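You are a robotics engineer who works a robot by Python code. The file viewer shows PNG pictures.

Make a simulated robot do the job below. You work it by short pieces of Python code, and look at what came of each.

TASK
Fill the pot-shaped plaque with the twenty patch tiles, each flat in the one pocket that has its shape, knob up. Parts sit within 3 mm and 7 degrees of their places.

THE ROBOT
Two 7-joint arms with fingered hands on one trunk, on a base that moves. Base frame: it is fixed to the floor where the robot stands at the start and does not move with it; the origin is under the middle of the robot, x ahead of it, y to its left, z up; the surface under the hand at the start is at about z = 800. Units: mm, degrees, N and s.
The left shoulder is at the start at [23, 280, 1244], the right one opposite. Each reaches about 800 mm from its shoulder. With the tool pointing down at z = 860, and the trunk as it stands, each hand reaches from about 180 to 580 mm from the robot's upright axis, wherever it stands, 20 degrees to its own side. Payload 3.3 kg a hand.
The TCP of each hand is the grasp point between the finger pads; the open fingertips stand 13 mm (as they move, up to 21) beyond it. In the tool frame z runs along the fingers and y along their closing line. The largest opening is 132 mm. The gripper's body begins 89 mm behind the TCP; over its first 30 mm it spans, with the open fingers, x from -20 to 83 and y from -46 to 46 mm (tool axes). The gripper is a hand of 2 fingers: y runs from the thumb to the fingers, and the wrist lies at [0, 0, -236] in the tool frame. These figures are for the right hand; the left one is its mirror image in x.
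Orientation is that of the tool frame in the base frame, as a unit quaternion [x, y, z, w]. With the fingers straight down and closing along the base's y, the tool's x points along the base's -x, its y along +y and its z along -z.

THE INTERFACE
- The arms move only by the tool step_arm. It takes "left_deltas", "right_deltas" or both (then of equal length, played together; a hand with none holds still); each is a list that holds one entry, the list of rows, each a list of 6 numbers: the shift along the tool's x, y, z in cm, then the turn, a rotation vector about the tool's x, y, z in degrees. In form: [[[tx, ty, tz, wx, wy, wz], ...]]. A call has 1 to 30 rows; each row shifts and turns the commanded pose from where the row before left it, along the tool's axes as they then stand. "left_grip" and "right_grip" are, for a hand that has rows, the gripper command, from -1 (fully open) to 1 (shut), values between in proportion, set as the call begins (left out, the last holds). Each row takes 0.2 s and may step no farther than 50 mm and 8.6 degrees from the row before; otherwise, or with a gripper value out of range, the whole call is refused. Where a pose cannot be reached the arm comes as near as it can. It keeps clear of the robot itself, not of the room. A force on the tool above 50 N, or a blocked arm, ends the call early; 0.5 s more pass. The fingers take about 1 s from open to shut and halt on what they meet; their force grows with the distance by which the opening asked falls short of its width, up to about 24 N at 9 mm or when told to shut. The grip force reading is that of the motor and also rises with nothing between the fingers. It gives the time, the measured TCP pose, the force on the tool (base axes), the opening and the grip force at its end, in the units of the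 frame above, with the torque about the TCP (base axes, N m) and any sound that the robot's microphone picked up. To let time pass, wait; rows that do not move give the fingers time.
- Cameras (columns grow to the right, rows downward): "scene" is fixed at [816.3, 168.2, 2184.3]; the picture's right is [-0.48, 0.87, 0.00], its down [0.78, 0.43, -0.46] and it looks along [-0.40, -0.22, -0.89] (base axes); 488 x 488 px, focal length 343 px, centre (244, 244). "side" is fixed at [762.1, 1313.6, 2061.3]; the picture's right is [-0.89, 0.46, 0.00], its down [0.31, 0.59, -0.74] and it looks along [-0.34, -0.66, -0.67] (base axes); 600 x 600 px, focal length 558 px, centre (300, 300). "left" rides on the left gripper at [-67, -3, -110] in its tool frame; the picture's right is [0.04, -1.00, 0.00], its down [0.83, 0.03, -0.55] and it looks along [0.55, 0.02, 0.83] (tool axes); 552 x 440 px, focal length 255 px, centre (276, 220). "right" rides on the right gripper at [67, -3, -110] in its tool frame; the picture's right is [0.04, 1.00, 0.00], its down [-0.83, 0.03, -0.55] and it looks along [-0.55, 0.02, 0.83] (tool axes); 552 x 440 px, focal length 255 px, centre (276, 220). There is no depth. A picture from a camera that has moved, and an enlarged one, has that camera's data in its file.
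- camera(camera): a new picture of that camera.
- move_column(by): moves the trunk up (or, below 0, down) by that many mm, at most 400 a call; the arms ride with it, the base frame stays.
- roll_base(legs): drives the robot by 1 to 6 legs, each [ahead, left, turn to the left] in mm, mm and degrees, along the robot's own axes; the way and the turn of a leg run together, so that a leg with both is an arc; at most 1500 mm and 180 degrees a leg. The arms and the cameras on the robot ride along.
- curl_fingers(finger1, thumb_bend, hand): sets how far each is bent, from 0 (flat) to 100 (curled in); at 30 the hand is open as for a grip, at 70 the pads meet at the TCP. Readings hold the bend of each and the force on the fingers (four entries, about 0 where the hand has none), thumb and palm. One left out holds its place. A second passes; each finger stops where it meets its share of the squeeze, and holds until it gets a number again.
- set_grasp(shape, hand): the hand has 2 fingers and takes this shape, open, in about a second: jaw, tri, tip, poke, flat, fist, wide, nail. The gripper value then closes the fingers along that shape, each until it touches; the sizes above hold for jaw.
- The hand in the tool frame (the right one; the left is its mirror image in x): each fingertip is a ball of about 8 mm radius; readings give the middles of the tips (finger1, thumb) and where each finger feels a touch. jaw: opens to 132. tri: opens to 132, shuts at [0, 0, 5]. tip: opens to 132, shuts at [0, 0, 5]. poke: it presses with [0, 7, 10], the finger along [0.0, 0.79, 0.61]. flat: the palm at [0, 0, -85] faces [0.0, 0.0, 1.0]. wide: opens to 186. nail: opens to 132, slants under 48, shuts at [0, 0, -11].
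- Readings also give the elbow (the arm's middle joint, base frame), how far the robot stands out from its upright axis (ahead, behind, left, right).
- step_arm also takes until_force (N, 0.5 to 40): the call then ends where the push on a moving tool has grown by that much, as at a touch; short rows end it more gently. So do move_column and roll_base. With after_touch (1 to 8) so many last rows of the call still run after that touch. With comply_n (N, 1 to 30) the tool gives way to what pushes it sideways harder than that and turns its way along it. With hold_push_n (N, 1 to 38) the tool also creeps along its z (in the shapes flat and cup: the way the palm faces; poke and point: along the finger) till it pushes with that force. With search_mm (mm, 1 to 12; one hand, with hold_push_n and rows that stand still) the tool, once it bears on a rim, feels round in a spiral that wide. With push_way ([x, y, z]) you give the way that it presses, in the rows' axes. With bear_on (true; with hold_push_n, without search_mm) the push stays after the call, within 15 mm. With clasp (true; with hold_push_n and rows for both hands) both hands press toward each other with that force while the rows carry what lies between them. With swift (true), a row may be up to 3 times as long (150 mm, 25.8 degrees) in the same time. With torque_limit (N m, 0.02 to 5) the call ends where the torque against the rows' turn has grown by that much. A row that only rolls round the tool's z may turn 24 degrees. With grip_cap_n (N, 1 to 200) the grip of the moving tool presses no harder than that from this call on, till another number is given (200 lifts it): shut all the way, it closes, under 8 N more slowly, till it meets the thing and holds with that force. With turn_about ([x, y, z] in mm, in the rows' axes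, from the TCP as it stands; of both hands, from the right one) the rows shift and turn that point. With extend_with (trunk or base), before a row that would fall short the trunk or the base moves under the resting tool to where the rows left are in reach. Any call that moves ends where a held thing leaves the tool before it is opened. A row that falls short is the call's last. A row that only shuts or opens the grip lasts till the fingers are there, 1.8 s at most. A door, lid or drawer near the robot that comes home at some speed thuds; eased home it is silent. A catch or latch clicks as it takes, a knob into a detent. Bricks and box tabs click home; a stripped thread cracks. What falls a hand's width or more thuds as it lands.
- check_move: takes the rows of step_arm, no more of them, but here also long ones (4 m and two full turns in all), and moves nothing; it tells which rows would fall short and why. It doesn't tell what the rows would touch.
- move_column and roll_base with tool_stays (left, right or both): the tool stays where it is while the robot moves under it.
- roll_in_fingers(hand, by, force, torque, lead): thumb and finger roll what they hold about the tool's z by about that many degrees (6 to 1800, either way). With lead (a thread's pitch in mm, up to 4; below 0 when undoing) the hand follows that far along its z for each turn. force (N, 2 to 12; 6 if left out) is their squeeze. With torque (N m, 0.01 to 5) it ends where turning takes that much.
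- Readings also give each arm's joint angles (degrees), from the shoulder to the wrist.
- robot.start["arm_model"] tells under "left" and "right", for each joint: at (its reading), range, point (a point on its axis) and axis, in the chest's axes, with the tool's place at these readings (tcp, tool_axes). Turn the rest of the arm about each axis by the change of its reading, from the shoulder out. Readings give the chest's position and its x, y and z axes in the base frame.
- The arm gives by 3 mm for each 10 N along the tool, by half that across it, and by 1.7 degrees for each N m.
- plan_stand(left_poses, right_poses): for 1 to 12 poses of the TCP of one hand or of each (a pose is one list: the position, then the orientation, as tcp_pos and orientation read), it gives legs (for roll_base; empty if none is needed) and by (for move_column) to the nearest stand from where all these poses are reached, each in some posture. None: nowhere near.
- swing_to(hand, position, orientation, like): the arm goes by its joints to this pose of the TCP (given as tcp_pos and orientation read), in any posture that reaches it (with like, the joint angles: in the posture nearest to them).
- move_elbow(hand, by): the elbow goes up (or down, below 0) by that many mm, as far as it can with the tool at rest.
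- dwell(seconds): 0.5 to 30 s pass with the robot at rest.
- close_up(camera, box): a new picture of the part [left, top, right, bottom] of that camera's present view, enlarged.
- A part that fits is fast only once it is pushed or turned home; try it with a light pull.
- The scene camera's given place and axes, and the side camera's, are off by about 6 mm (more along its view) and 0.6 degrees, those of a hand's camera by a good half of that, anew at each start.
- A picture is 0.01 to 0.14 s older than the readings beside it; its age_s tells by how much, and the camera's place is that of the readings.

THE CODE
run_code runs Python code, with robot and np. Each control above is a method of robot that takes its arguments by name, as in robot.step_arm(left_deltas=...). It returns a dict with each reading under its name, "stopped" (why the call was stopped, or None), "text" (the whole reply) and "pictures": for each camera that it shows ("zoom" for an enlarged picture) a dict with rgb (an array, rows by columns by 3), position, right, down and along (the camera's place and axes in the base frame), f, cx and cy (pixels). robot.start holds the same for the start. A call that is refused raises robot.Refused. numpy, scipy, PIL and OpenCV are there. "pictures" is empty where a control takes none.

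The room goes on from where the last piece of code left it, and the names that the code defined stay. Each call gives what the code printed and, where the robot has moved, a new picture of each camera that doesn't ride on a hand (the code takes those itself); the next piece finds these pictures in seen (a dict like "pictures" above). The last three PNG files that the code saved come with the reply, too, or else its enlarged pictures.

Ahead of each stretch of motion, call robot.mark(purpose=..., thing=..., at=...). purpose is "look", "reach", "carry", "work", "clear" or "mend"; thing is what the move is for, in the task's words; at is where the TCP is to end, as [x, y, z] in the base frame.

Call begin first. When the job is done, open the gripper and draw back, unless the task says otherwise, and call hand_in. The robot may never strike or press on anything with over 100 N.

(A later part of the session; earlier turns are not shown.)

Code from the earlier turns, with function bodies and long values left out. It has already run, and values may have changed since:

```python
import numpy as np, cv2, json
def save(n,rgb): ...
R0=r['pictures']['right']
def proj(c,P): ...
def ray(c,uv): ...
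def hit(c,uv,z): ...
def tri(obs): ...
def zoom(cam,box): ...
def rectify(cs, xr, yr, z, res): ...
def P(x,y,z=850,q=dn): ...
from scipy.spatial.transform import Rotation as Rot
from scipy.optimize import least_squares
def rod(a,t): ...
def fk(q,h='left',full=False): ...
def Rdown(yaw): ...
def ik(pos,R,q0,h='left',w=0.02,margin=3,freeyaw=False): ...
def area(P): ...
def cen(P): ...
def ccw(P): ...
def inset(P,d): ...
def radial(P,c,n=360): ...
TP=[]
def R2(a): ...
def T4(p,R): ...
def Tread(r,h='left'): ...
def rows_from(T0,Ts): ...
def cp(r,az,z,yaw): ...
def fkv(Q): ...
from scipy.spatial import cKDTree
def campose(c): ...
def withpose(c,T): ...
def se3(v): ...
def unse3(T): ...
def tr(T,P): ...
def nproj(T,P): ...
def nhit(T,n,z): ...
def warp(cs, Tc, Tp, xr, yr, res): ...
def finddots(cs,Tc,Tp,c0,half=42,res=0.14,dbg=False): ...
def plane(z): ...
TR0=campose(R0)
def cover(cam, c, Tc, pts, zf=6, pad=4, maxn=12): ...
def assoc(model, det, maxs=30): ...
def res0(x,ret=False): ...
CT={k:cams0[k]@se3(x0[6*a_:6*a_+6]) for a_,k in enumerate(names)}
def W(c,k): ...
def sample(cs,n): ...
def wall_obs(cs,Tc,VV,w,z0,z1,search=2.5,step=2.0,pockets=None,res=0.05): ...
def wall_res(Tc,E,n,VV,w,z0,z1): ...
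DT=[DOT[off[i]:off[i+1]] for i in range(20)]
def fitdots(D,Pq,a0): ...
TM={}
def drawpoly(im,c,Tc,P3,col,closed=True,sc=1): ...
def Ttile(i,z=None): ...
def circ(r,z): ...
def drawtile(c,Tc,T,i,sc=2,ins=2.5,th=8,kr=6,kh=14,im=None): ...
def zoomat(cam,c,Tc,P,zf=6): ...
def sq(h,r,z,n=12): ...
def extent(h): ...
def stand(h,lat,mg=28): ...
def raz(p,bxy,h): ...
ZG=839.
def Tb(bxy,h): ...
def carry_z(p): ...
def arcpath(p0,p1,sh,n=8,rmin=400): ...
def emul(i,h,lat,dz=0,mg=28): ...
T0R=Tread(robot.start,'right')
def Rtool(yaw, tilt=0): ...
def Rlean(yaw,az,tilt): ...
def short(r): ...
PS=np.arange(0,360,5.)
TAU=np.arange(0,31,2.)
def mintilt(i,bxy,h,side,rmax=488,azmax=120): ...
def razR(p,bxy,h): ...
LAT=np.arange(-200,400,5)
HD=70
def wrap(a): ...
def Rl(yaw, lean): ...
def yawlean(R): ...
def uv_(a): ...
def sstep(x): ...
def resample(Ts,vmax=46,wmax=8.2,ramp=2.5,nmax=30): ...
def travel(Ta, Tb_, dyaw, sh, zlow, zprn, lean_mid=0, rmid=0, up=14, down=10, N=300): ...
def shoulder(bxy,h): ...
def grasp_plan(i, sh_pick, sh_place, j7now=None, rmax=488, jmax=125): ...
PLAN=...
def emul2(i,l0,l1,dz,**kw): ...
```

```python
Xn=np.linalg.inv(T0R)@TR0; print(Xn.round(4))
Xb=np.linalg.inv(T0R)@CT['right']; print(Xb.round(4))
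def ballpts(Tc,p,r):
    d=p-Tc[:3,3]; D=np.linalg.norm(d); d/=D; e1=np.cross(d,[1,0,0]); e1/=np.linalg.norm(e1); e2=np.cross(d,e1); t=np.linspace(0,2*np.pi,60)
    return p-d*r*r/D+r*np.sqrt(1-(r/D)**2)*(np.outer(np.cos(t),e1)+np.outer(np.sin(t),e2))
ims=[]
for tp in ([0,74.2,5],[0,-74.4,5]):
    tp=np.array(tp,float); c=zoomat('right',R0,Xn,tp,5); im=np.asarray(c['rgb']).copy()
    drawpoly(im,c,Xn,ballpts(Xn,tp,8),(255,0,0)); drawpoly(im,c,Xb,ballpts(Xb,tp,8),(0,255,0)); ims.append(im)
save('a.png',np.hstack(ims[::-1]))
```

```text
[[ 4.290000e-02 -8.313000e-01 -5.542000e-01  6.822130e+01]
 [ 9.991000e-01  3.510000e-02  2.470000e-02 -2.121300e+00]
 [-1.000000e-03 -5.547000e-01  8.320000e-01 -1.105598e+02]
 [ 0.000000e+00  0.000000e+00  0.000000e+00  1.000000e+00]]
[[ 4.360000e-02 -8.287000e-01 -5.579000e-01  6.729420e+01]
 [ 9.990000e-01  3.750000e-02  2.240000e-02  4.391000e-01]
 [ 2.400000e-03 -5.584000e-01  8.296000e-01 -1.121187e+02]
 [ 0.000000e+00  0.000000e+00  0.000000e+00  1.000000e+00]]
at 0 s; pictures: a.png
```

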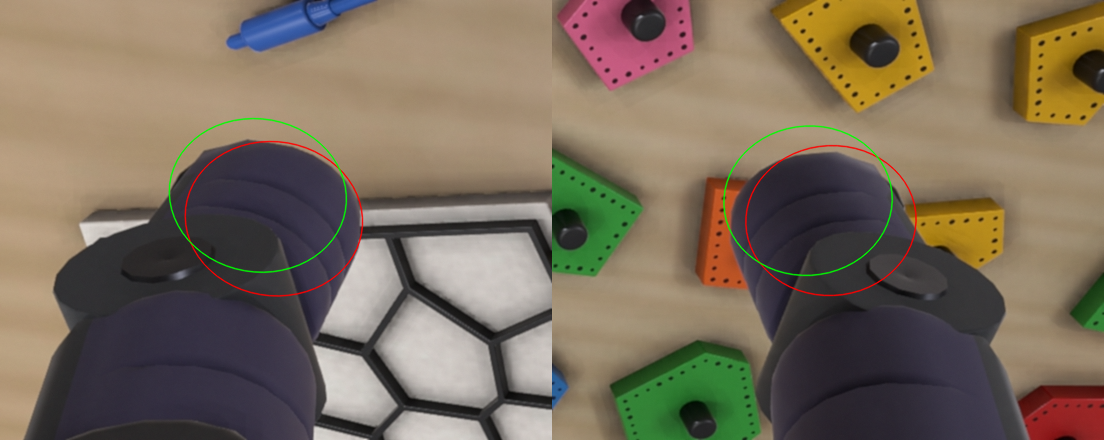

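```python
LOG=[]
def brief(r,h='right'):
    print('t',r['time_s'],'stop',r['stopped'],'| pos',r[h+'_tcp_pos'],'q',r[h+'_orientation'],'F',r[h+'_ft_force'],'open',r[h+'_opening'],'grip',r[h+'_grasp_force'],'J',r[h+'_joint angles'],'base',r['robot x, y, heading'])
tgt=stand(HD,255); l2=R2(-HD)@(tgt-np.array([-9,-3])); print(tgt,l2)
robot.mark(purpose='reach',thing='red four-cornered patch tile at the far left of the board',at=[*TM[0]['src'].round(),ZG])
r=robot.move_column(by=30); brief(r)
r=robot.roll_base(legs=[[-10,0,HD],[float(l2[0]),float(l2[1]),0]]); print(r['text']); last=r
```

```text
[ 44.18918971 252.28120698] [258.07764071  37.32982592]
t 1.0 stop None | pos [343.8, -45.0, 1154.5] q [0.0, 1.0, -0.001, -0.001] F [0.5, -0.3, -0.2] open 131.9 grip 0.1 J [128.3, -2.1, -97.4, 86.5, -83.8, 38.1, 88.1] base [-1.0, 2.0, -0.3]
time_s: 6.9
left_tcp_pos: [-115.0, 785.7, 1130.7]
left_orientation: [-0.565, 0.825, -0.002, -0.001]
left_ft_force: [-0.1, 0.5, 0.2]
left_torque: [-0.01, -0.02, 0.02]
left_opening: 132.0
left_grasp_force: 0.0
left_shape: jaw
left_bend: [30.0, 30.0]
left_finger forces: [0.1, 0.0, 0.0, 0.0, 0.0, 0.0]
left_fingertips: [[0.1, 74.3, 5.5], [0.0, -74.8, 5.1]]
left_joint angles: [129.5, 28.4, -128.1, 74.5, -83.6, 36.7, -143.4]
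left_elbow: [-240.1, 609.4, 1431.4]
right_tcp_pos: [212.8, 543.9, 1155.5]
right_orientation: [-0.565, 0.825, -0.002, -0.001]
right_ft_force: [-0.9, 0.3, -0.2]
right_torque: [-0.01, -0.05, -0.02]
right_opening: 131.9
right_grasp_force: 0.0
right_shape: jaw
right_bend: [30.0, 30.0]
right_finger forces: [0.0, 0.0, 0.0, 0.0, 0.1, 0.0]
right_fingertips: [[0.1, 74.0, 4.8], [0.7, -73.7, 5.0]]
right_joint angles: [128.4, -2.0, -97.3, 86.5, -83.8, 38.2, 88.1]
right_elbow: [364.6, 388.4, 1448.9]
trunk travel left (down, up): [-555.0, 206.0]
robot x, y, heading: [44.5, 242.0, 68.7]
stands out: [542.0, 307.0, 478.0, 332.0]
chest position: [46.7, 246.6, 1273.3]
chest axes: [[0.361, 0.9325, -0.0141], [-0.9326, 0.361, -0.0013], [0.0039, 0.0136, 0.9999]]
at 7 s; pictures: scene, side
```

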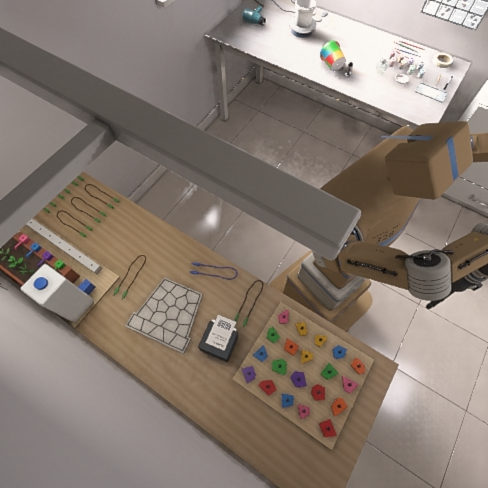

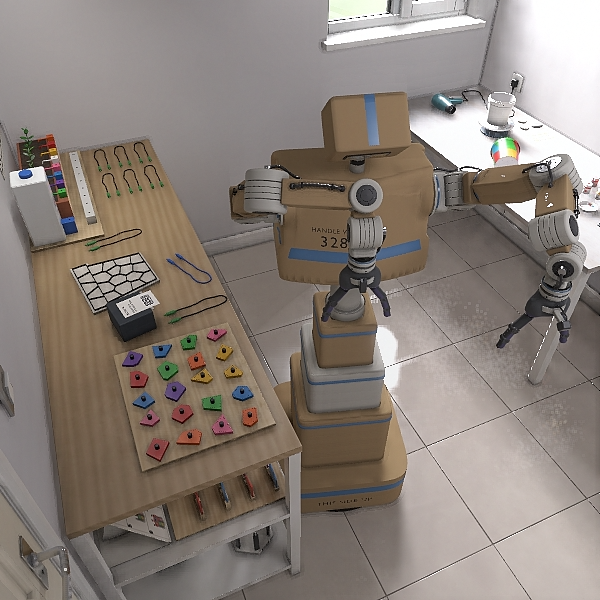

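```python
def sh_now(r):
    A=np.array(r['chest axes']); return (np.array(r['chest position'])+A@np.array([15,-281,0]))[:2] if abs(A[1,0]-np.sin(np.radians(r['robot x, y, heading'][2])))<0.1 else (np.array(r['chest position'])+A.T@np.array([15,-281,0]))[:2]
sh=sh_now(last); print(sh, shoulder(np.array(last['robot x, y, heading'][:2]),last['robot x, y, heading'][2]))
g=grasp_plan(0,sh,shoulder(stand(HD,125),HD),rmax=480); print(g)
def gval(op): return 1-2*op/132
Ta=Tread(last,'right'); yaw,tau,dl,_,_=g
Tgoal=T4([*TM[0]['src'],ZG+55],Rtool(yaw,tau))
ya,la=yawlean(Ta[:3,:3]); yb,lb=yawlean(Tgoal[:3,:3]); Ts=[]
p0=Ta[:3,3]; p3=Tgoal[:3,3]; p1=p0+[170,10,-130]; p2=p3+[-70,30,25]
for s_ in np.linspace(0,1,200):
    Ts.append(T4((1-s_)**3*p0+3*s_*(1-s_)**2*p1+3*s_*s_*(1-s_)*p2+s_**3*p3,Rl(ya+wrap(yb-ya)*s_,la+(lb-la)*s_)))
rows=rows_from(Ta,resample(Ts)); print(len(rows))
print(robot.check_move(right_deltas=[rows])['text'])
rows2=rows+rows_from(Tgoal,[T4([*TM[0]['src'],ZG-3],Rtool(yaw,tau))])
print(robot.check_move(right_deltas=[rows2])['text'])
```

```text
[314.1756 159.1465] [313.72832202 161.7185537 ]
(np.float64(72.0), 4, np.float64(-132.82089573144543), np.float64(26.474419903768165), np.float64(98.03133059164021))
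16
every row is in reach
right fingertips at the last pose, as now bent (base frame): [[649.0, 461.0, 889.0], [790.0, 416.0, 889.0]]
every row is in reach
right fingertips at the last pose, as now bent (base frame): [[649.0, 462.0, 831.0], [790.0, 416.0, 831.0]]
at 7 s; pictures: scene, side
```

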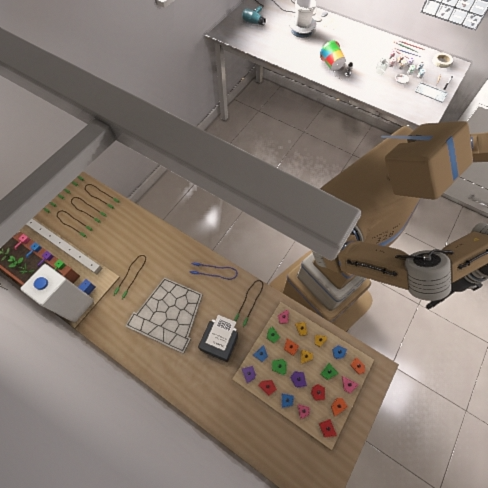

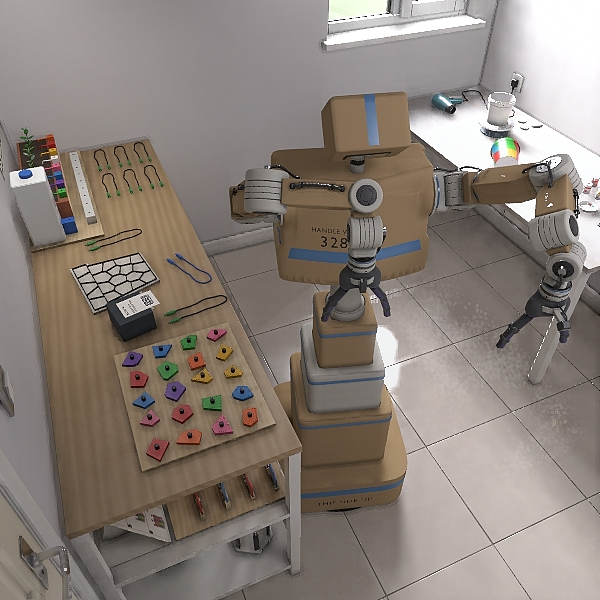

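```python
OPEN=28
last=robot.step_arm(right_deltas=[rows],right_grip=gval(OPEN)); print(last['text']); print(Tgoal.round(3))
cA=robot.camera(camera='right')['pictures']['right']; print({k:v for k,v in cA.items() if k not in('rgb',)})
print((np.linalg.inv(Tread(last,'right'))@campose(cA)).round(4))
save('a.png',cv2.resize(np.asarray(cA['rgb']),None,fx=2,fy=2,interpolation=cv2.INTER_CUBIC))
```

```text
time_s: 11.3
left_tcp_pos: [-112.4, 783.4, 1131.8]
left_orientation: [-0.565, 0.825, -0.001, -0.001]
left_ft_force: [0.3, -0.1, 0.2]
left_torque: [0.01, 0.03, 0.02]
left_opening: 132.0
left_grasp_force: 0.0
left_shape: jaw
left_bend: [30.0, 30.0]
left_finger forces: [0.1, 0.1, 0.1, 0.0, 0.1, 0.1]
left_fingertips: [[0.1, 74.3, 5.5], [0.0, -74.8, 5.1]]
left_joint angles: [129.3, 28.8, -127.9, 74.9, -83.4, 36.3, -143.1]
left_elbow: [-242.8, 607.1, 1431.5]
right_tcp_pos: [718.7, 439.2, 893.4]
right_orientation: [-0.587, 0.809, 0.023, 0.027]
right_ft_force: [0.4, 0.2, -0.2]
right_torque: [0.04, 0.04, 0.02]
right_opening: 27.5
right_grasp_force: 0.0
right_shape: jaw
right_bend: [61.0, 62.0]
right_finger forces: [0.0, 0.0, 0.1, 0.0, 0.1, 0.0]
right_fingertips: [[-0.5, 22.2, 5.0], [0.3, -23.1, 5.2]]
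right_joint angles: [93.5, 52.6, -124.0, 54.3, -59.9, 19.2, 4.0]
right_elbow: [589.4, 261.3, 1270.0]
right joints allow a turn about the tool's z of: [190.0, -190.0]
trunk travel left (down, up): [-555.0, 206.0]
robot x, y, heading: [44.4, 241.8, 68.7]
stands out: [541.0, 307.0, 476.0, 621.0]
chest position: [48.2, 245.9, 1275.4]
chest axes: [[0.361, 0.9325, -0.0136], [-0.9326, 0.361, 0.0009], [0.0058, 0.0124, 0.9999]]
[[-3.08000e-01 -9.51000e-01  2.20000e-02  7.19240e+02]
 [-9.49000e-01  3.09000e-01  6.60000e-02  4.39285e+02]
 [-7.00000e-02  0.00000e+00 -9.98000e-01  8.94000e+02]
 [ 0.00000e+00  0.00000e+00  0.00000e+00  1.00000e+00]]
{'position': array([697.9, 367. , 998.4]), 'right': array([-9.62e-01,  2.73e-01, -5.00e-04]), 'down': array([0.2161, 0.7628, 0.6095]), 'along': array([ 0.1668,  0.5862, -0.7928]), 'f': 255.4, 'cx': 276.0, 'cy': 220.0, 'age_s': 0.026}
[[ 3.900000e-02 -8.333000e-01 -5.515000e-01  6.748240e+01]
 [ 9.992000e-01  3.440000e-02  1.880000e-02 -2.029300e+00]
 [ 3.300000e-03 -5.518000e-01  8.340000e-01 -1.100567e+02]
 [ 0.000000e+00  0.000000e+00  0.000000e+00  1.000000e+00]]
at 11 s; pictures: scene, side, a.png
```

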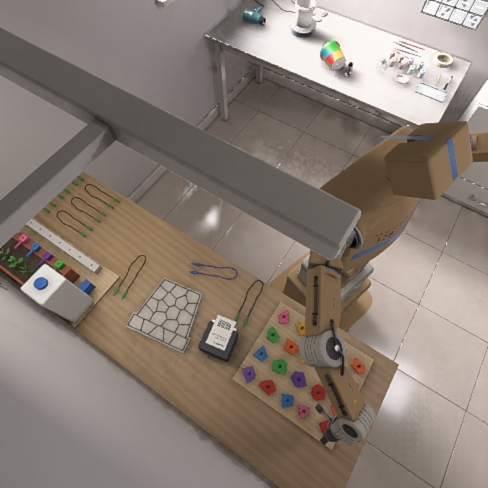

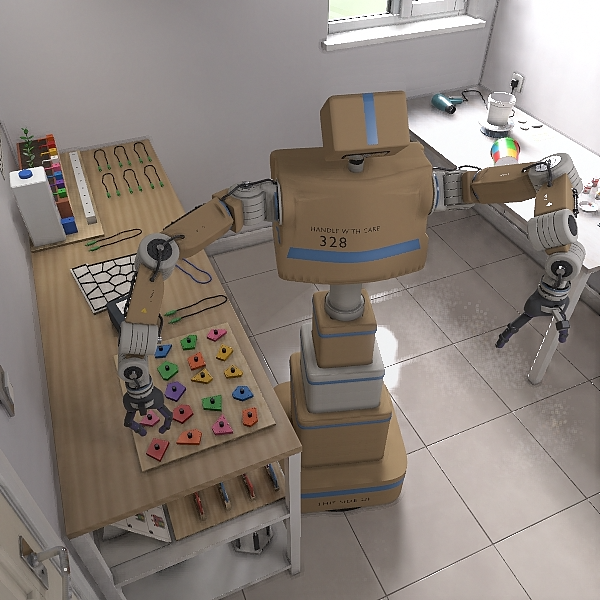

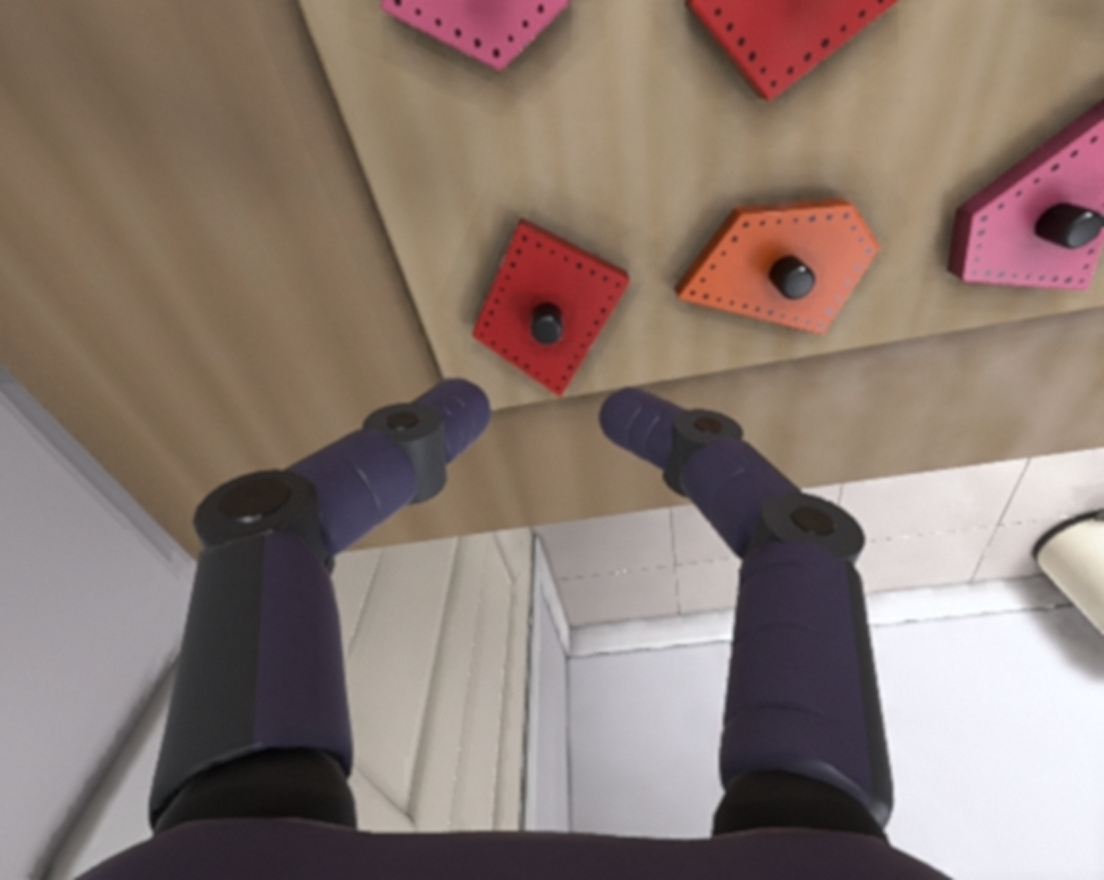

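```python
def shots(zf=3,rowsn=3,ymax=400):
    c=robot.camera(camera='right')['pictures']['right']; bw,bh=552/zf,440/zf; cs=[]
    nx=int(np.ceil(552/(bw-8)))
    for x in np.linspace(0,552-bw,nx):
        for y in np.linspace(0,ymax-bh,rowsn): cs.append(zoom('right',[x,y,x+bw,y+bh]))
    return c,cs
POSE={i:Ttile(i) for i in range(20)}     # where each tile's top face is (map frame)
def dots3(i): return np.c_[TM[i]['dots'],np.zeros(len(TM[i]['dots']))]
def tile_obs(cs,Tc,Tt,i,maxs=8,minn=7,rot=(0,)):
    n=nproj(Tc,tr(Tt,dots3(i))); zc=((Tt[:3,3]-Tc[:3,3])@Tc[:3,2])
    if zc<30 or ((np.abs(n[:,0])<1.08)&(np.abs(n[:,1])<.86)).sum()<minn: return None
    det=finddots(cs,Tc,Tt,(0,0),half=38+maxs)
    if len(det)<minn: return None
    best=None
    for a_ in rot:
        mod=TM[i]['dots']@R2(a_).T
        df=(det[None,:,:2]-mod[:,None]).reshape(-1,2); df=df[np.abs(df).max(1)<maxs]
        if len(df)<minn: continue
        cnt=np.array([len(x) for x in cKDTree(df).query_ball_point(df,0.9)])
        if best is None or cnt.max()>best[0]: best=(cnt.max(),mod+df[cnt.argmax()])
    if best is None or best[0]<minn: return None
    Pm=best[1]; kd=cKDTree(det[:,:2]); mod=TM[i]['dots']
    for th in (1.3,0.9,0.5):
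        d,j=kd.query(Pm); k=d<th
        if k.sum()<minn: return None
        Ad=np.c_[mod[k],np.ones(k.sum())]; rg=np.c_[np.eye(2),np.zeros(2)]*1.0
        A=np.linalg.lstsq(np.r_[Ad,rg],np.r_[det[j[k],:2],np.eye(2)],rcond=None)[0]; Pm=np.c_[mod,np.ones(len(mod))]@A
    return np.nonzero(k)[0],nproj(Tc,tr(Tt,np.c_[det[j[k],:2],np.zeros(k.sum())]))
def dot_res(Tc,Tt,i,ix,n):
    Trel=np.linalg.inv(Tt)@Tc; return (nhit(Trel,n,0.)[:,:2]-TM[i]['dots'][ix]).ravel()
def locate(cs,Tc0,tiles,maxs=8):
    Tc=Tc0
    for ms in (maxs,1.5):
        ob={i:tile_obs(cs,Tc,POSE[i],i,ms) for i in tiles}; ob={i:o for i,o in ob.items() if o is not None}
        f=lambda x:np.concatenate([dot_res(Tc0@se3(x),POSE[i],i,*o)/0.06 for i,o in ob.items()]+[x/[5,5,5,1,1,1]])
        s=least_squares(f,unse3(np.linalg.inv(Tc0)@Tc),loss='soft_l1'); Tc=Tc0@se3(s.x)
    return Tc,ob,s
cA,csA=shots(); TcA,obA,s=locate(csA,campose(cA),range(20))
print({i:len(o[0]) for i,o in obA.items()},'rms',np.sqrt(np.mean(s.fun[:-6]**2))*.06,'corr',s.x.round(2),'sd',np.sqrt(np.diag(np.linalg.inv(s.jac.T@s.jac))).round(3))
print('start corr',unse3(np.linalg.inv(TR0)@CT['right']).round(2))
Xnom=T4([67,-3,-110],Xn[:3,:3])
c=zoom('right',[206,160,344,270]); im=cv2.resize(np.asarray(c['rgb']),None,fx=2,fy=2,interpolation=cv2.INTER_CUBIC)
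for tp in last['right_fingertips']: drawpoly(im,c,Xnom,ballpts(Xnom,np.array(tp),8),(255,0,0),sc=2)
save('a.png',im); cF=c
```

```text
numpy/_core/fromnumeric.py:3860: RuntimeWarning: Mean of empty slice.
  return _methods._mean(a, axis=axis, dtype=dtype,
numpy/_core/_methods.py:144: RuntimeWarning: invalid value encountered in scalar divide
  ret = ret.dtype.type(ret / rcount)
{} rms nan corr [ 0. -0.  0.  0.  0. -0.] sd [5. 5. 5. 1. 1. 1.]
start corr [ 2.52  1.73 -0.72 -0.25 -0.14 -0.14]
at 11 s; pictures: a.png
```

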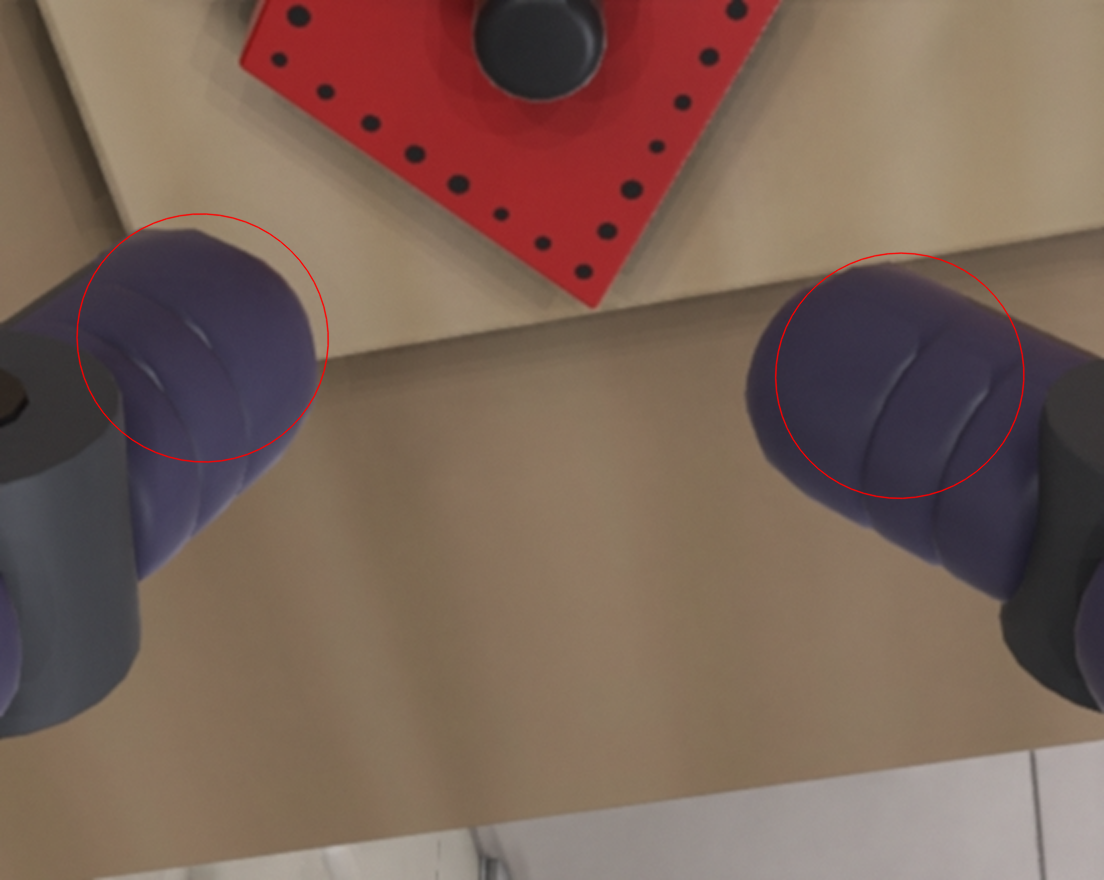

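```python
im=None
for i in (0,5,1,6,10): im=drawtile(cA,campose(cA),POSE[i],i,im=im,kh=12,th=9.5)
save('a.png',im)
o,im2=finddots(csA,campose(cA),POSE[0],(0,0),half=55,dbg=True); save('b.png',im2); print(len(o),TM[0]['src'],DT[0].mean(0),cen(TP[0]))
```

```text
38 [719.23963954 439.28546086] [719.28004633 439.17449662] [697.65780663 439.63226768]
at 11 s; pictures: a.png, b.png
```

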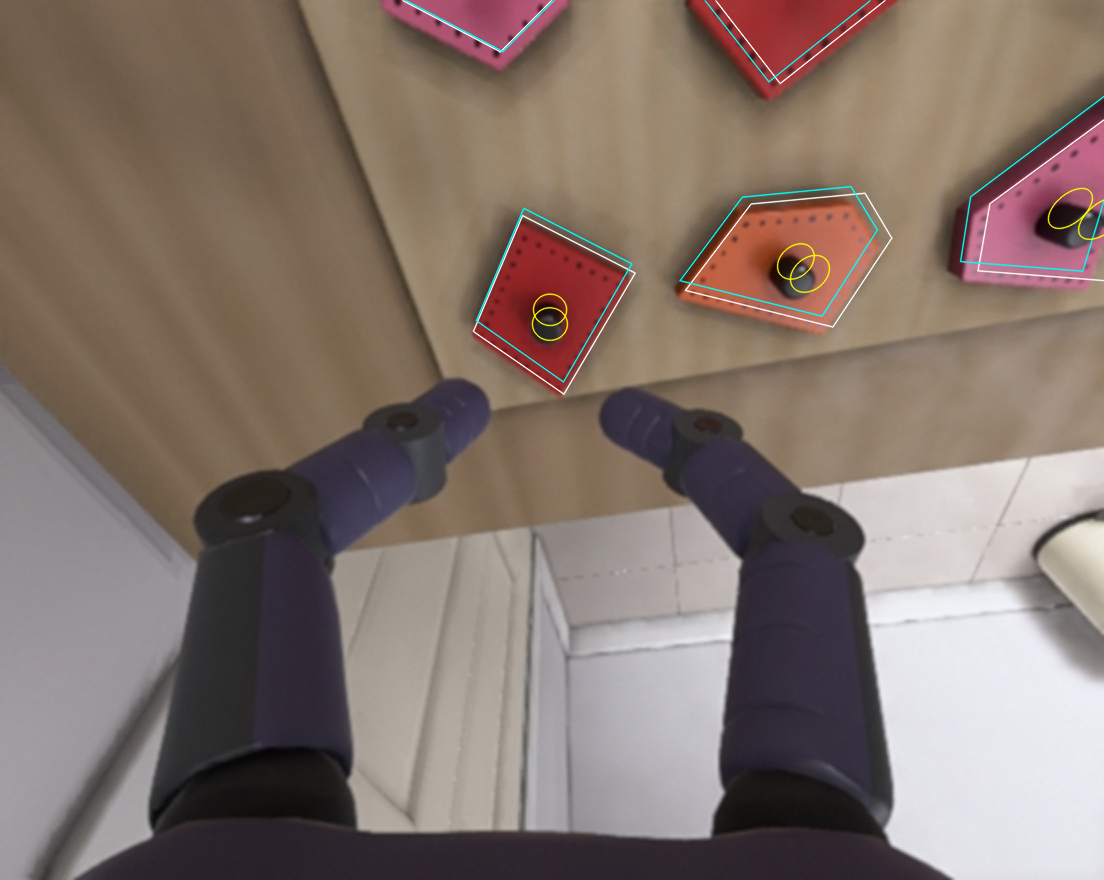

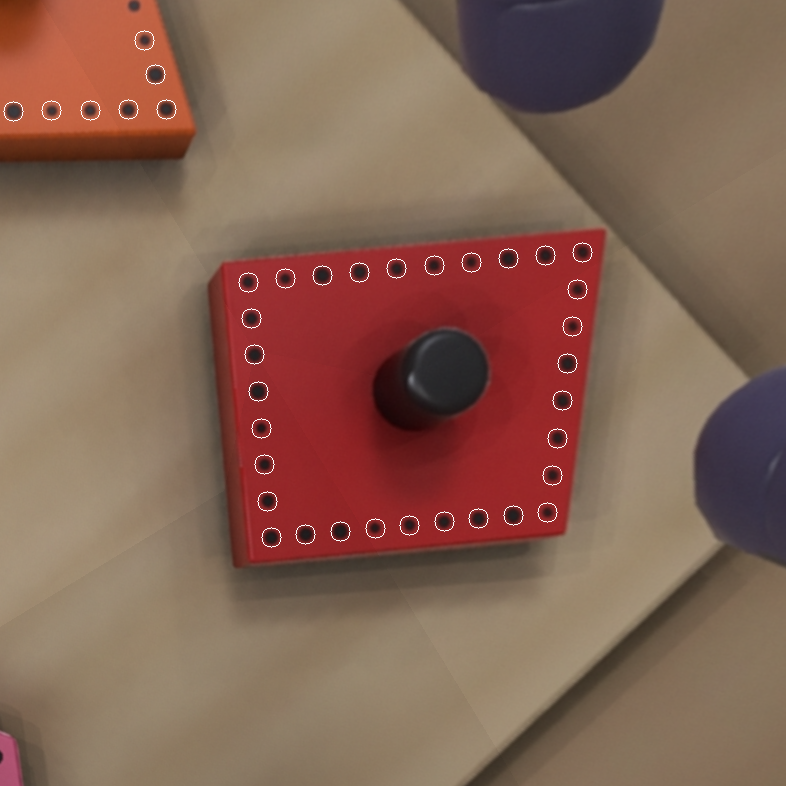

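```python
Tc0=campose(cA)
ob={i:tile_obs(csA,Tc0,POSE[i],i,8) for i in range(20)}; ob={i:o for i,o in ob.items() if o is not None}
for i,o in ob.items(): print(i,len(o[0]),dot_res(Tc0,POSE[i],i,*o).reshape(-1,2).mean(0).round(2),dot_res(Tc0,POSE[i],i,*o).reshape(-1,2).std(0).round(2))
f=lambda x:np.concatenate([dot_res(Tc0@se3(x),POSE[i],i,*o)/0.06 for i,o in ob.items()]+[x/[5,5,5,1,1,1]])
s=least_squares(f,np.zeros(6)); print(s.x,s.nfev,np.sqrt(np.mean(s.fun**2))*.06)
s=least_squares(f,unse3(np.linalg.inv(Tc0)@Tc0),loss='soft_l1'); print(s.x,s.nfev,s.message)
```

```text
0 31 [ 0.31 -2.73] [0.28 0.32]
5 29 [ 3.77 -1.2 ] [0.24 0.26]
6 11 [3.41 2.85] [0.15 0.07]
10 21 [-4.04 -2.84] [0.21 0.22]
[ 1.41650292 -2.14536663 -4.9410818  -0.27889946 -0.00657722 -0.24872134] 9 0.022142988269415187
[ 1.48536836e-13 -2.72230200e-13 -3.75517490e-14  1.81683491e-13
  1.65783800e-13 -7.60330045e-16] 2 `ftol` termination condition is satisfied.
at 11 s; pictures: none, as the robot has not moved
```

```python
def locate(cs,Tc0,tiles,maxs=8):
    Tc=Tc0
    for ms in (maxs,1.5):
        ob={i:tile_obs(cs,Tc,POSE[i],i,ms) for i in tiles}; ob={i:o for i,o in ob.items() if o is not None}
        assert ob
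        f=lambda x:np.concatenate([dot_res(Tc@se3(x),POSE[i],i,*o)/0.06 for i,o in ob.items()]+[unse3(np.linalg.inv(Tc0)@Tc@se3(x))/[5,5,5,1,1,1]])
        s=least_squares(f,np.zeros(6)); s=least_squares(f,s.x+1e-9 if np.abs(s.x).max()>1e-2 else np.zeros(6),loss='soft_l1'); Tc=Tc@se3(s.x)
    return Tc,ob,s
TcA,obA,s=locate(csA,campose(cA),range(20))
print({i:len(o[0]) for i,o in obA.items()},'rms',np.sqrt(np.mean(s.fun[:-6]**2))*.06,'corr',unse3(np.linalg.inv(campose(cA))@TcA).round(2),'sd',np.sqrt(np.diag(np.linalg.inv(s.jac.T@s.jac))).round(3))
def npx(c,pts,sc=1): p=np.array(pts,float)/sc; return np.c_[(p[:,0]-c['cx'])/c['f'],(p[:,1]-c['cy'])/c['f'],np.ones(len(p))]
ct=zoomat('right',R0,Xn,np.array([0,-74.4,5.]),5); cf=zoomat('right',R0,Xn,np.array([0,74.2,5.]),5)
SIL=[(np.array([0.3,-22.8,5.1]),npx(cF,[(190,230),(250,257),(295,305),(315,370),(305,420)],2)),
     (np.array([-0.3,22.0,5.0]),npx(cF,[(880,265),(800,290),(760,340),(746,390),(770,465)],2)),
     (np.array([0.4,-74.0,5.]),npx(ct,[(200,155),(248,141),(300,150),(345,178),(361,215)])),
     (np.array([0.,74.0,5.]),npx(cf,[(180,225),(182,200),(205,168),(245,154),(295,156)]))]
# nominal mount rotation from the stated axes and the pictures
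Rn=Rot.from_matrix([Xn[:3,:3],(np.linalg.inv(Tread(last,'right'))@campose(cA))[:3,:3]]).mean().as_matrix(); Xnom=T4([67,-3,-110],Rn)
def f(x):
    X=Xnom@se3([*x[:3],-0.27,-0.07,-0.2]); r=[]
    for p,d in SIL:
        d=d@X[:3,:3].T; d/=np.linalg.norm(d,axis=1)[:,None]; r.append(np.linalg.norm(np.cross(p-X[:3,3],d),axis=1)-x[3])
    return np.concatenate(r)
s=least_squares(f,[0,0,0,8.]); print(s.x.round(2),s.fun.round(1)); X=Xnom@se3([*s.x[:3],-0.27,-0.07,-0.2]); print(X.round(3))
Tv=TcA@np.linalg.inv(X); print('tcp in map',Tv[:3,3].round(1),yawlean(Tv[:3,:3]),'reading',last['right_tcp_pos'],yawlean(Tread(last,'right')[:3,:3]),'from cam',(campose(cA)@np.linalg.inv(Xnom))[:3,3].round(1))
print('start',(CT['right']@np.linalg.inv(X))[:3,3].round(1),T0R[:3,3],(TR0@np.linalg.inv(Xnom))[:3,3].round(1))
save('a.png',np.zeros((8,8,3)))
```

```text
{0: 31, 1: 8, 5: 29, 6: 11, 10: 21} rms 0.022916630886360152 corr [ 1.42 -2.14 -4.94 -0.28 -0.01 -0.25] sd [0.042 0.102 0.045 0.031 0.012 0.007]
[ 2.41 -1.68 -1.25  8.29] [ 0.1 -0.3 -0.2  0.3  0.5  0.3 -0.2 -0.5 -0.5 -0.5  0.7  0.  -0.5 -0.1
 -0.   0.2  0.5  0.6 -0.  -0.3]
[[ 4.30000e-02 -8.30000e-01 -5.57000e-01  6.91870e+01]
 [ 9.99000e-01  3.80000e-02  2.10000e-02 -6.77000e-01]
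 [ 4.00000e-03 -5.57000e-01  8.30000e-01 -1.10107e+02]
 [ 0.00000e+00  0.00000e+00  0.00000e+00  1.00000e+00]]
tcp in map [718. 436. 896.] (np.float64(71.88881507033732), array([1.02676861, 3.83296821])) reading [718.7, 439.2, 893.4] (np.float64(71.92831258941362), array([0.95643047, 3.95046369])) from cam [717.9 438.8 893.3]
start [ 344.9  -45.9 1126.4] [ 342.9  -47.2 1124.3] [ 341.9  -45.9 1125. ]
at 11 s; pictures: a.png
```

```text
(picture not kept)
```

```python
TIPZ=5.1
def grasp_pose(i,yaw,tau,h):
    # fingertip middles h above the tile's top face, on the knob's axis
    R=Rtool(yaw,tau); return T4(POSE[i][:3,3]+[0,0,h]-R@[0,0,TIPZ],R)
def descend(Ta,Tb_,vmax=20,lat_by=0.6,ramp=2.0):
    ya,la=yawlean(Ta[:3,:3]); yb,lb=yawlean(Tb_[:3,:3]); Ts=[]
    for s_ in np.linspace(0,1,120):
        k=1-(1-min(s_/lat_by,1))**2; p=Ta[:3,3]+(Tb_[:3,3]-Ta[:3,3])*[k,k,s_]; Ts.append(T4(p,Rl(ya+wrap(yb-ya)*k,la+(lb-la)*k)))
    return resample(Ts,vmax=vmax,ramp=ramp)
Tg=grasp_pose(0,yaw,tau,12.5)
robot.mark(purpose='reach',thing='knob of the red four-cornered patch tile',at=Tg[:3,3].round().tolist())
rows=rows_from(Tv,descend(Tv,Tg)); print(np.round(rows,2))
last=robot.step_arm(right_deltas=[rows]); brief(last)
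cB,csB=shots(); TcB,obB,s=locate(csB,Tg@X,range(20)); Tv=TcB@np.linalg.inv(X)
print({i:len(o[0]) for i,o in obB.items()},'rms',np.sqrt(np.mean(s.fun[:-6]**2))*.06,'sd',np.sqrt(np.diag(np.linalg.inv(s.jac.T@s.jac))).round(3))
print('err (tool axes)',unse3(np.linalg.inv(Tg)@Tv).round(2),'map',Tv[:3,3].round(1),'cam',(campose(cB)@np.linalg.inv(Xnom))[:3,3].round(1))
c=zoom('right',[184,130,368,277]); save('a.png',drawtile(c,TcB,POSE[0],0,kh=12,th=9.5,ins=2.4))
```

```text
[[-0.05 -0.    0.44  0.05 -0.01 -0.03]
 [-0.07 -0.01  1.34  0.11 -0.02 -0.06]
 [ 0.07 -0.    1.95  0.04 -0.01 -0.03]
 [ 0.09  0.    1.34 -0.   -0.    0.  ]
 [ 0.03  0.    0.45 -0.   -0.    0.  ]]
t 12.9 stop None | pos [719.7, 443.3, 838.0] q [-0.587, 0.808, 0.021, 0.03] F [-0.9, 0.6, -0.3] open 27.5 grip 0.0 J [83.1, 47.8, -123.3, 45.3, -52.1, 21.8, 4.5] base [44.4, 241.8, 68.7]
{0: 27, 5: 27, 6: 7} rms 0.031074685797103527 sd [0.071 0.093 0.043 0.036 0.027 0.012]
err (tool axes) [-0.82  1.02 -1.6  -0.03 -0.17  0.05] map [718.4 439.9 842.5] cam [718.8 442.9 839.3]
at 13 s; pictures: scene, side, a.png
```

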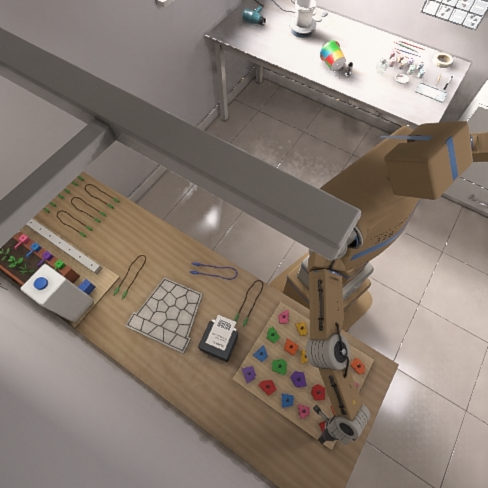

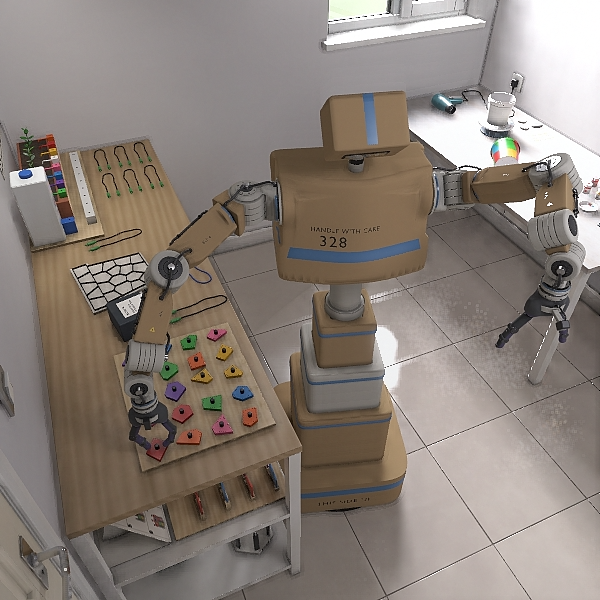

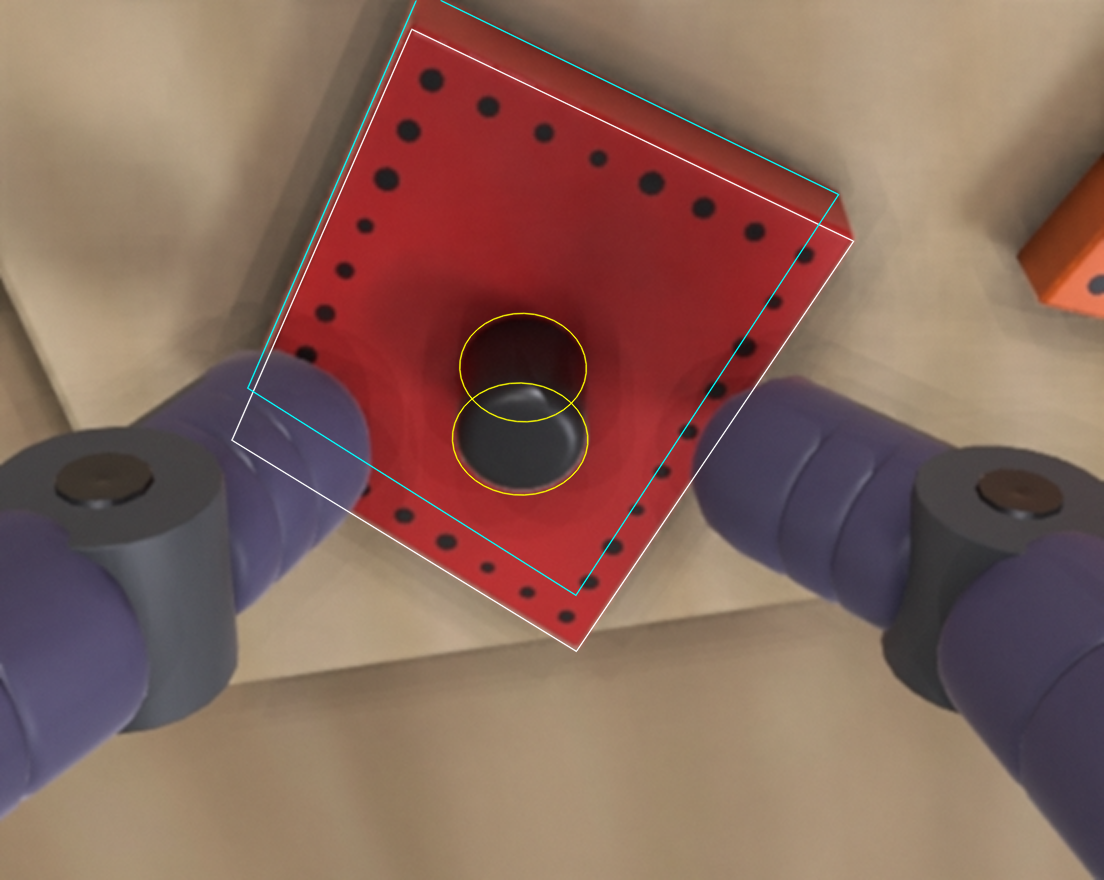

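```python
T1=grasp_pose(0,yaw,tau,12.0); Ts=[T4((Tv[:3,3]+T1[:3,3])/2,T1[:3,:3]),T1]+[grasp_pose(0,yaw,tau,h) for h in np.arange(11.2,5.9,-0.6)]
last=robot.step_arm(right_deltas=[rows_from(Tv,Ts)],until_force=1.5); print(last['text'])
cC,csC=shots(); TcC,obC,s=locate(csC,grasp_pose(0,yaw,tau,8)@X,range(20)); Tv=TcC@np.linalg.inv(X)
print({i:len(o[0]) for i,o in obC.items()},'rms',np.sqrt(np.mean(s.fun[:-6]**2))*.06)
print('tips rel. tile',tr(Tv,[0,0,TIPZ])-POSE[0][:3,3],'err',unse3(np.linalg.inv(grasp_pose(0,yaw,tau,8.3))@Tv).round(2),'cam',(campose(cC)@np.linalg.inv(Xnom))[:3,3].round(1))
c=zoom('right',[184,130,368,277]); save('a.png',drawtile(c,TcC,POSE[0],0,kh=12,th=9.5,ins=2.4))
```

```text
time_s: 15.6
left_tcp_pos: [-112.5, 783.4, 1131.8]
left_orientation: [-0.565, 0.825, -0.001, -0.001]
left_ft_force: [0.1, 0.3, 0.2]
left_torque: [0.04, -0.02, -0.01]
left_opening: 132.0
left_grasp_force: 0.0
left_shape: jaw
left_bend: [30.0, 30.0]
left_finger forces: [0.1, 0.0, 0.1, 0.1, 0.0, 0.1]
left_fingertips: [[0.1, 74.3, 5.5], [0.0, -74.8, 5.1]]
left_joint angles: [129.3, 28.8, -127.9, 74.9, -83.4, 36.3, -143.1]
left_elbow: [-242.8, 607.1, 1431.5]
right_tcp_pos: [722.2, 442.3, 833.2]
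right_orientation: [-0.587, 0.808, 0.021, 0.03]
right_ft_force: [0.2, -0.3, 0.5]
right_torque: [-0.01, 0.03, -0.02]
right_opening: 27.6
right_grasp_force: 0.0
right_shape: jaw
right_bend: [62.0, 62.0]
right_finger forces: [1.0, 0.1, 0.0, 0.0, 0.1, 0.0]
right_fingertips: [[-0.5, 22.2, 5.0], [0.3, -23.1, 5.2]]
right_touch: [[4.7, 21.3, 14.6], -]
right_joint angles: [81.8, 47.0, -123.5, 43.3, -51.2, 22.8, 4.1]
right_elbow: [575.2, 286.7, 1228.5]
right joints allow a turn about the tool's z of: [200.0, -190.0]
trunk travel left (down, up): [-557.0, 204.0]
robot x, y, heading: [44.4, 241.8, 68.7]
stands out: [541.0, 307.0, 476.0, 622.0]
chest position: [48.0, 245.9, 1275.4]
chest axes: [[0.361, 0.9325, -0.0136], [-0.9326, 0.361, 0.0008], [0.0057, 0.0124, 0.9999]]
stopped in row 11 (right hand): the force on the tool changed by as much as was asked; the commanded pose now lies on the row's line, as far along as the tool got
{0: 24, 5: 28, 6: 7} rms 0.027652607298379223
tips rel. tile [ 1.31184206 -0.16948826  8.60872915] err [-0.25 -1.3  -0.29 -0.05 -0.19  0.09] cam [720.1 442.2 832.1]
at 16 s; pictures: scene, side, a.png
```

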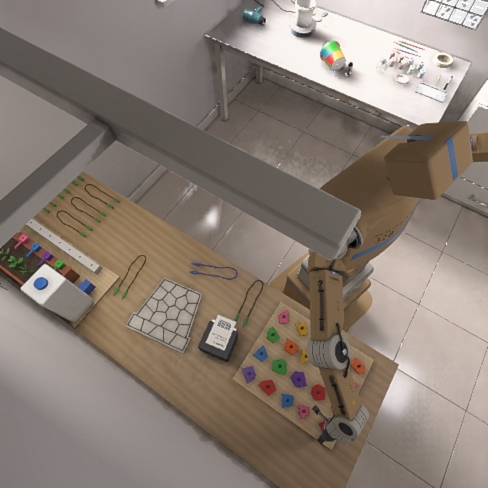

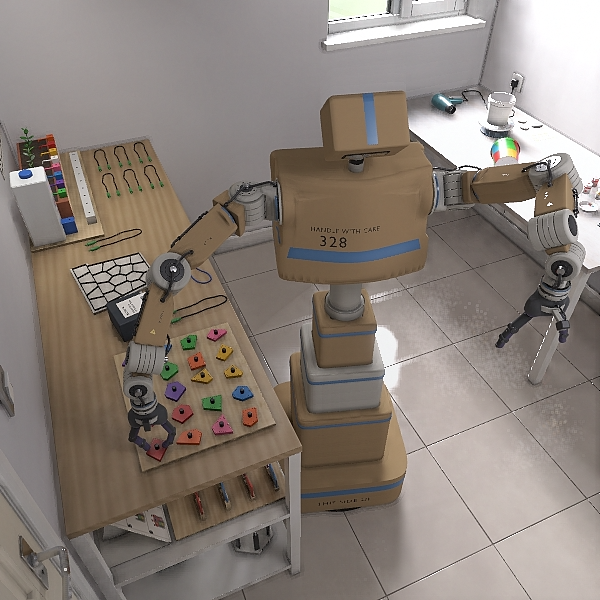

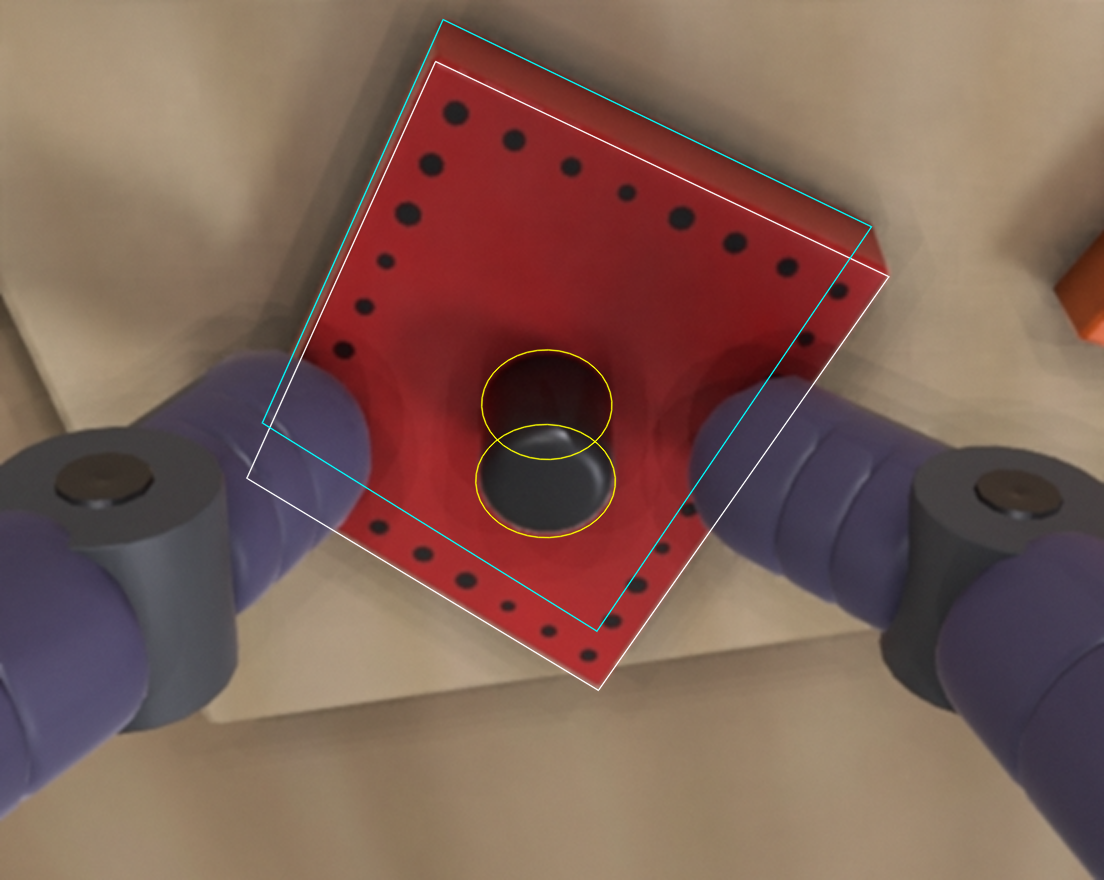

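```python
HG=9.3
Tg=grasp_pose(0,yaw,tau,HG)
robot.mark(purpose='reach',thing='knob of the red four-cornered patch tile',at=Tg[:3,3].round().tolist())
last=robot.step_arm(right_deltas=[rows_from(Tv,[Tg])+[[0]*6]*3],right_grip=1,grip_cap_n=12); brief(last); print(last['right_fingertips'],last['right_finger forces'],last.get('right_touch'))
def tile_pose(cs,Tc,Tt0,i,maxs=6,rot=(0,-3,3,-6,6)):
    Tt=Tt0
    for ms,ro in ((maxs,rot),(1.5,(0,))):
        o=tile_obs(cs,Tc,Tt,i,ms,rot=ro); assert o is not None
        s=least_squares(lambda x:np.r_[dot_res(Tc,Tt@se3(x),i,*o)/0.05,unse3(np.linalg.inv(Tt0)@Tt@se3(x))/5],np.zeros(6)); Tt=Tt@se3(s.x)
    return Tt,len(o[0]),np.sqrt(np.mean(s.fun[:-6]**2))*.05,np.sqrt(np.diag(np.linalg.inv(s.jac.T@s.jac)))
cD,csD=shots(); TcD,obD,s=locate(csD,Tg@X,range(1,20)); Tv=TcD@np.linalg.inv(X)
print('err',unse3(np.linalg.inv(Tg)@Tv).round(2),{i:len(o[0]) for i,o in obD.items()})
Tt,n_,e_,sd_=tile_pose(csD,TcD,POSE[0],0); print('tile moved',unse3(np.linalg.inv(POSE[0])@Tt).round(2),n_,e_,sd_.round(2)); print('knob in tool',tr(np.linalg.inv(Tv)@Tt,[0,0,HG]).round(2))
c=zoom('right',[184,130,368,277]); save('a.png',drawtile(c,TcD,Tt,0,kh=12,th=9.5,ins=2.4))
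```

```text
t 16.9 stop None | pos [720.8, 441.5, 833.4] q [-0.59, 0.806, 0.018, 0.029] F [0.7, -1.0, 0.5] open 7.3 grip 12.3 J [82.0, 46.8, -123.8, 43.7, -51.6, 22.5, 4.0] base [44.4, 241.8, 68.7]
[[1.0, 12.5, 5.2], [-0.4, -10.7, 3.1]] [11.3, 0.0, 0.0, 0.0, 12.9, 0.1] [[0.7, 5.7, 5.5], [0.5, -6.8, 5.8]]
err [ 0.6  -0.14  0.61  0.27  0.21 -0.45] {5: 28, 6: 8}
tile moved [ 0.11  0.26  0.2   0.04  0.06 -0.01] 21 0.020323531799575103 [0.03 0.05 0.09 0.08 0.1  0.03]
knob in tool [-0.47  0.38  4.27]
at 17 s; pictures: scene, side, a.png
```

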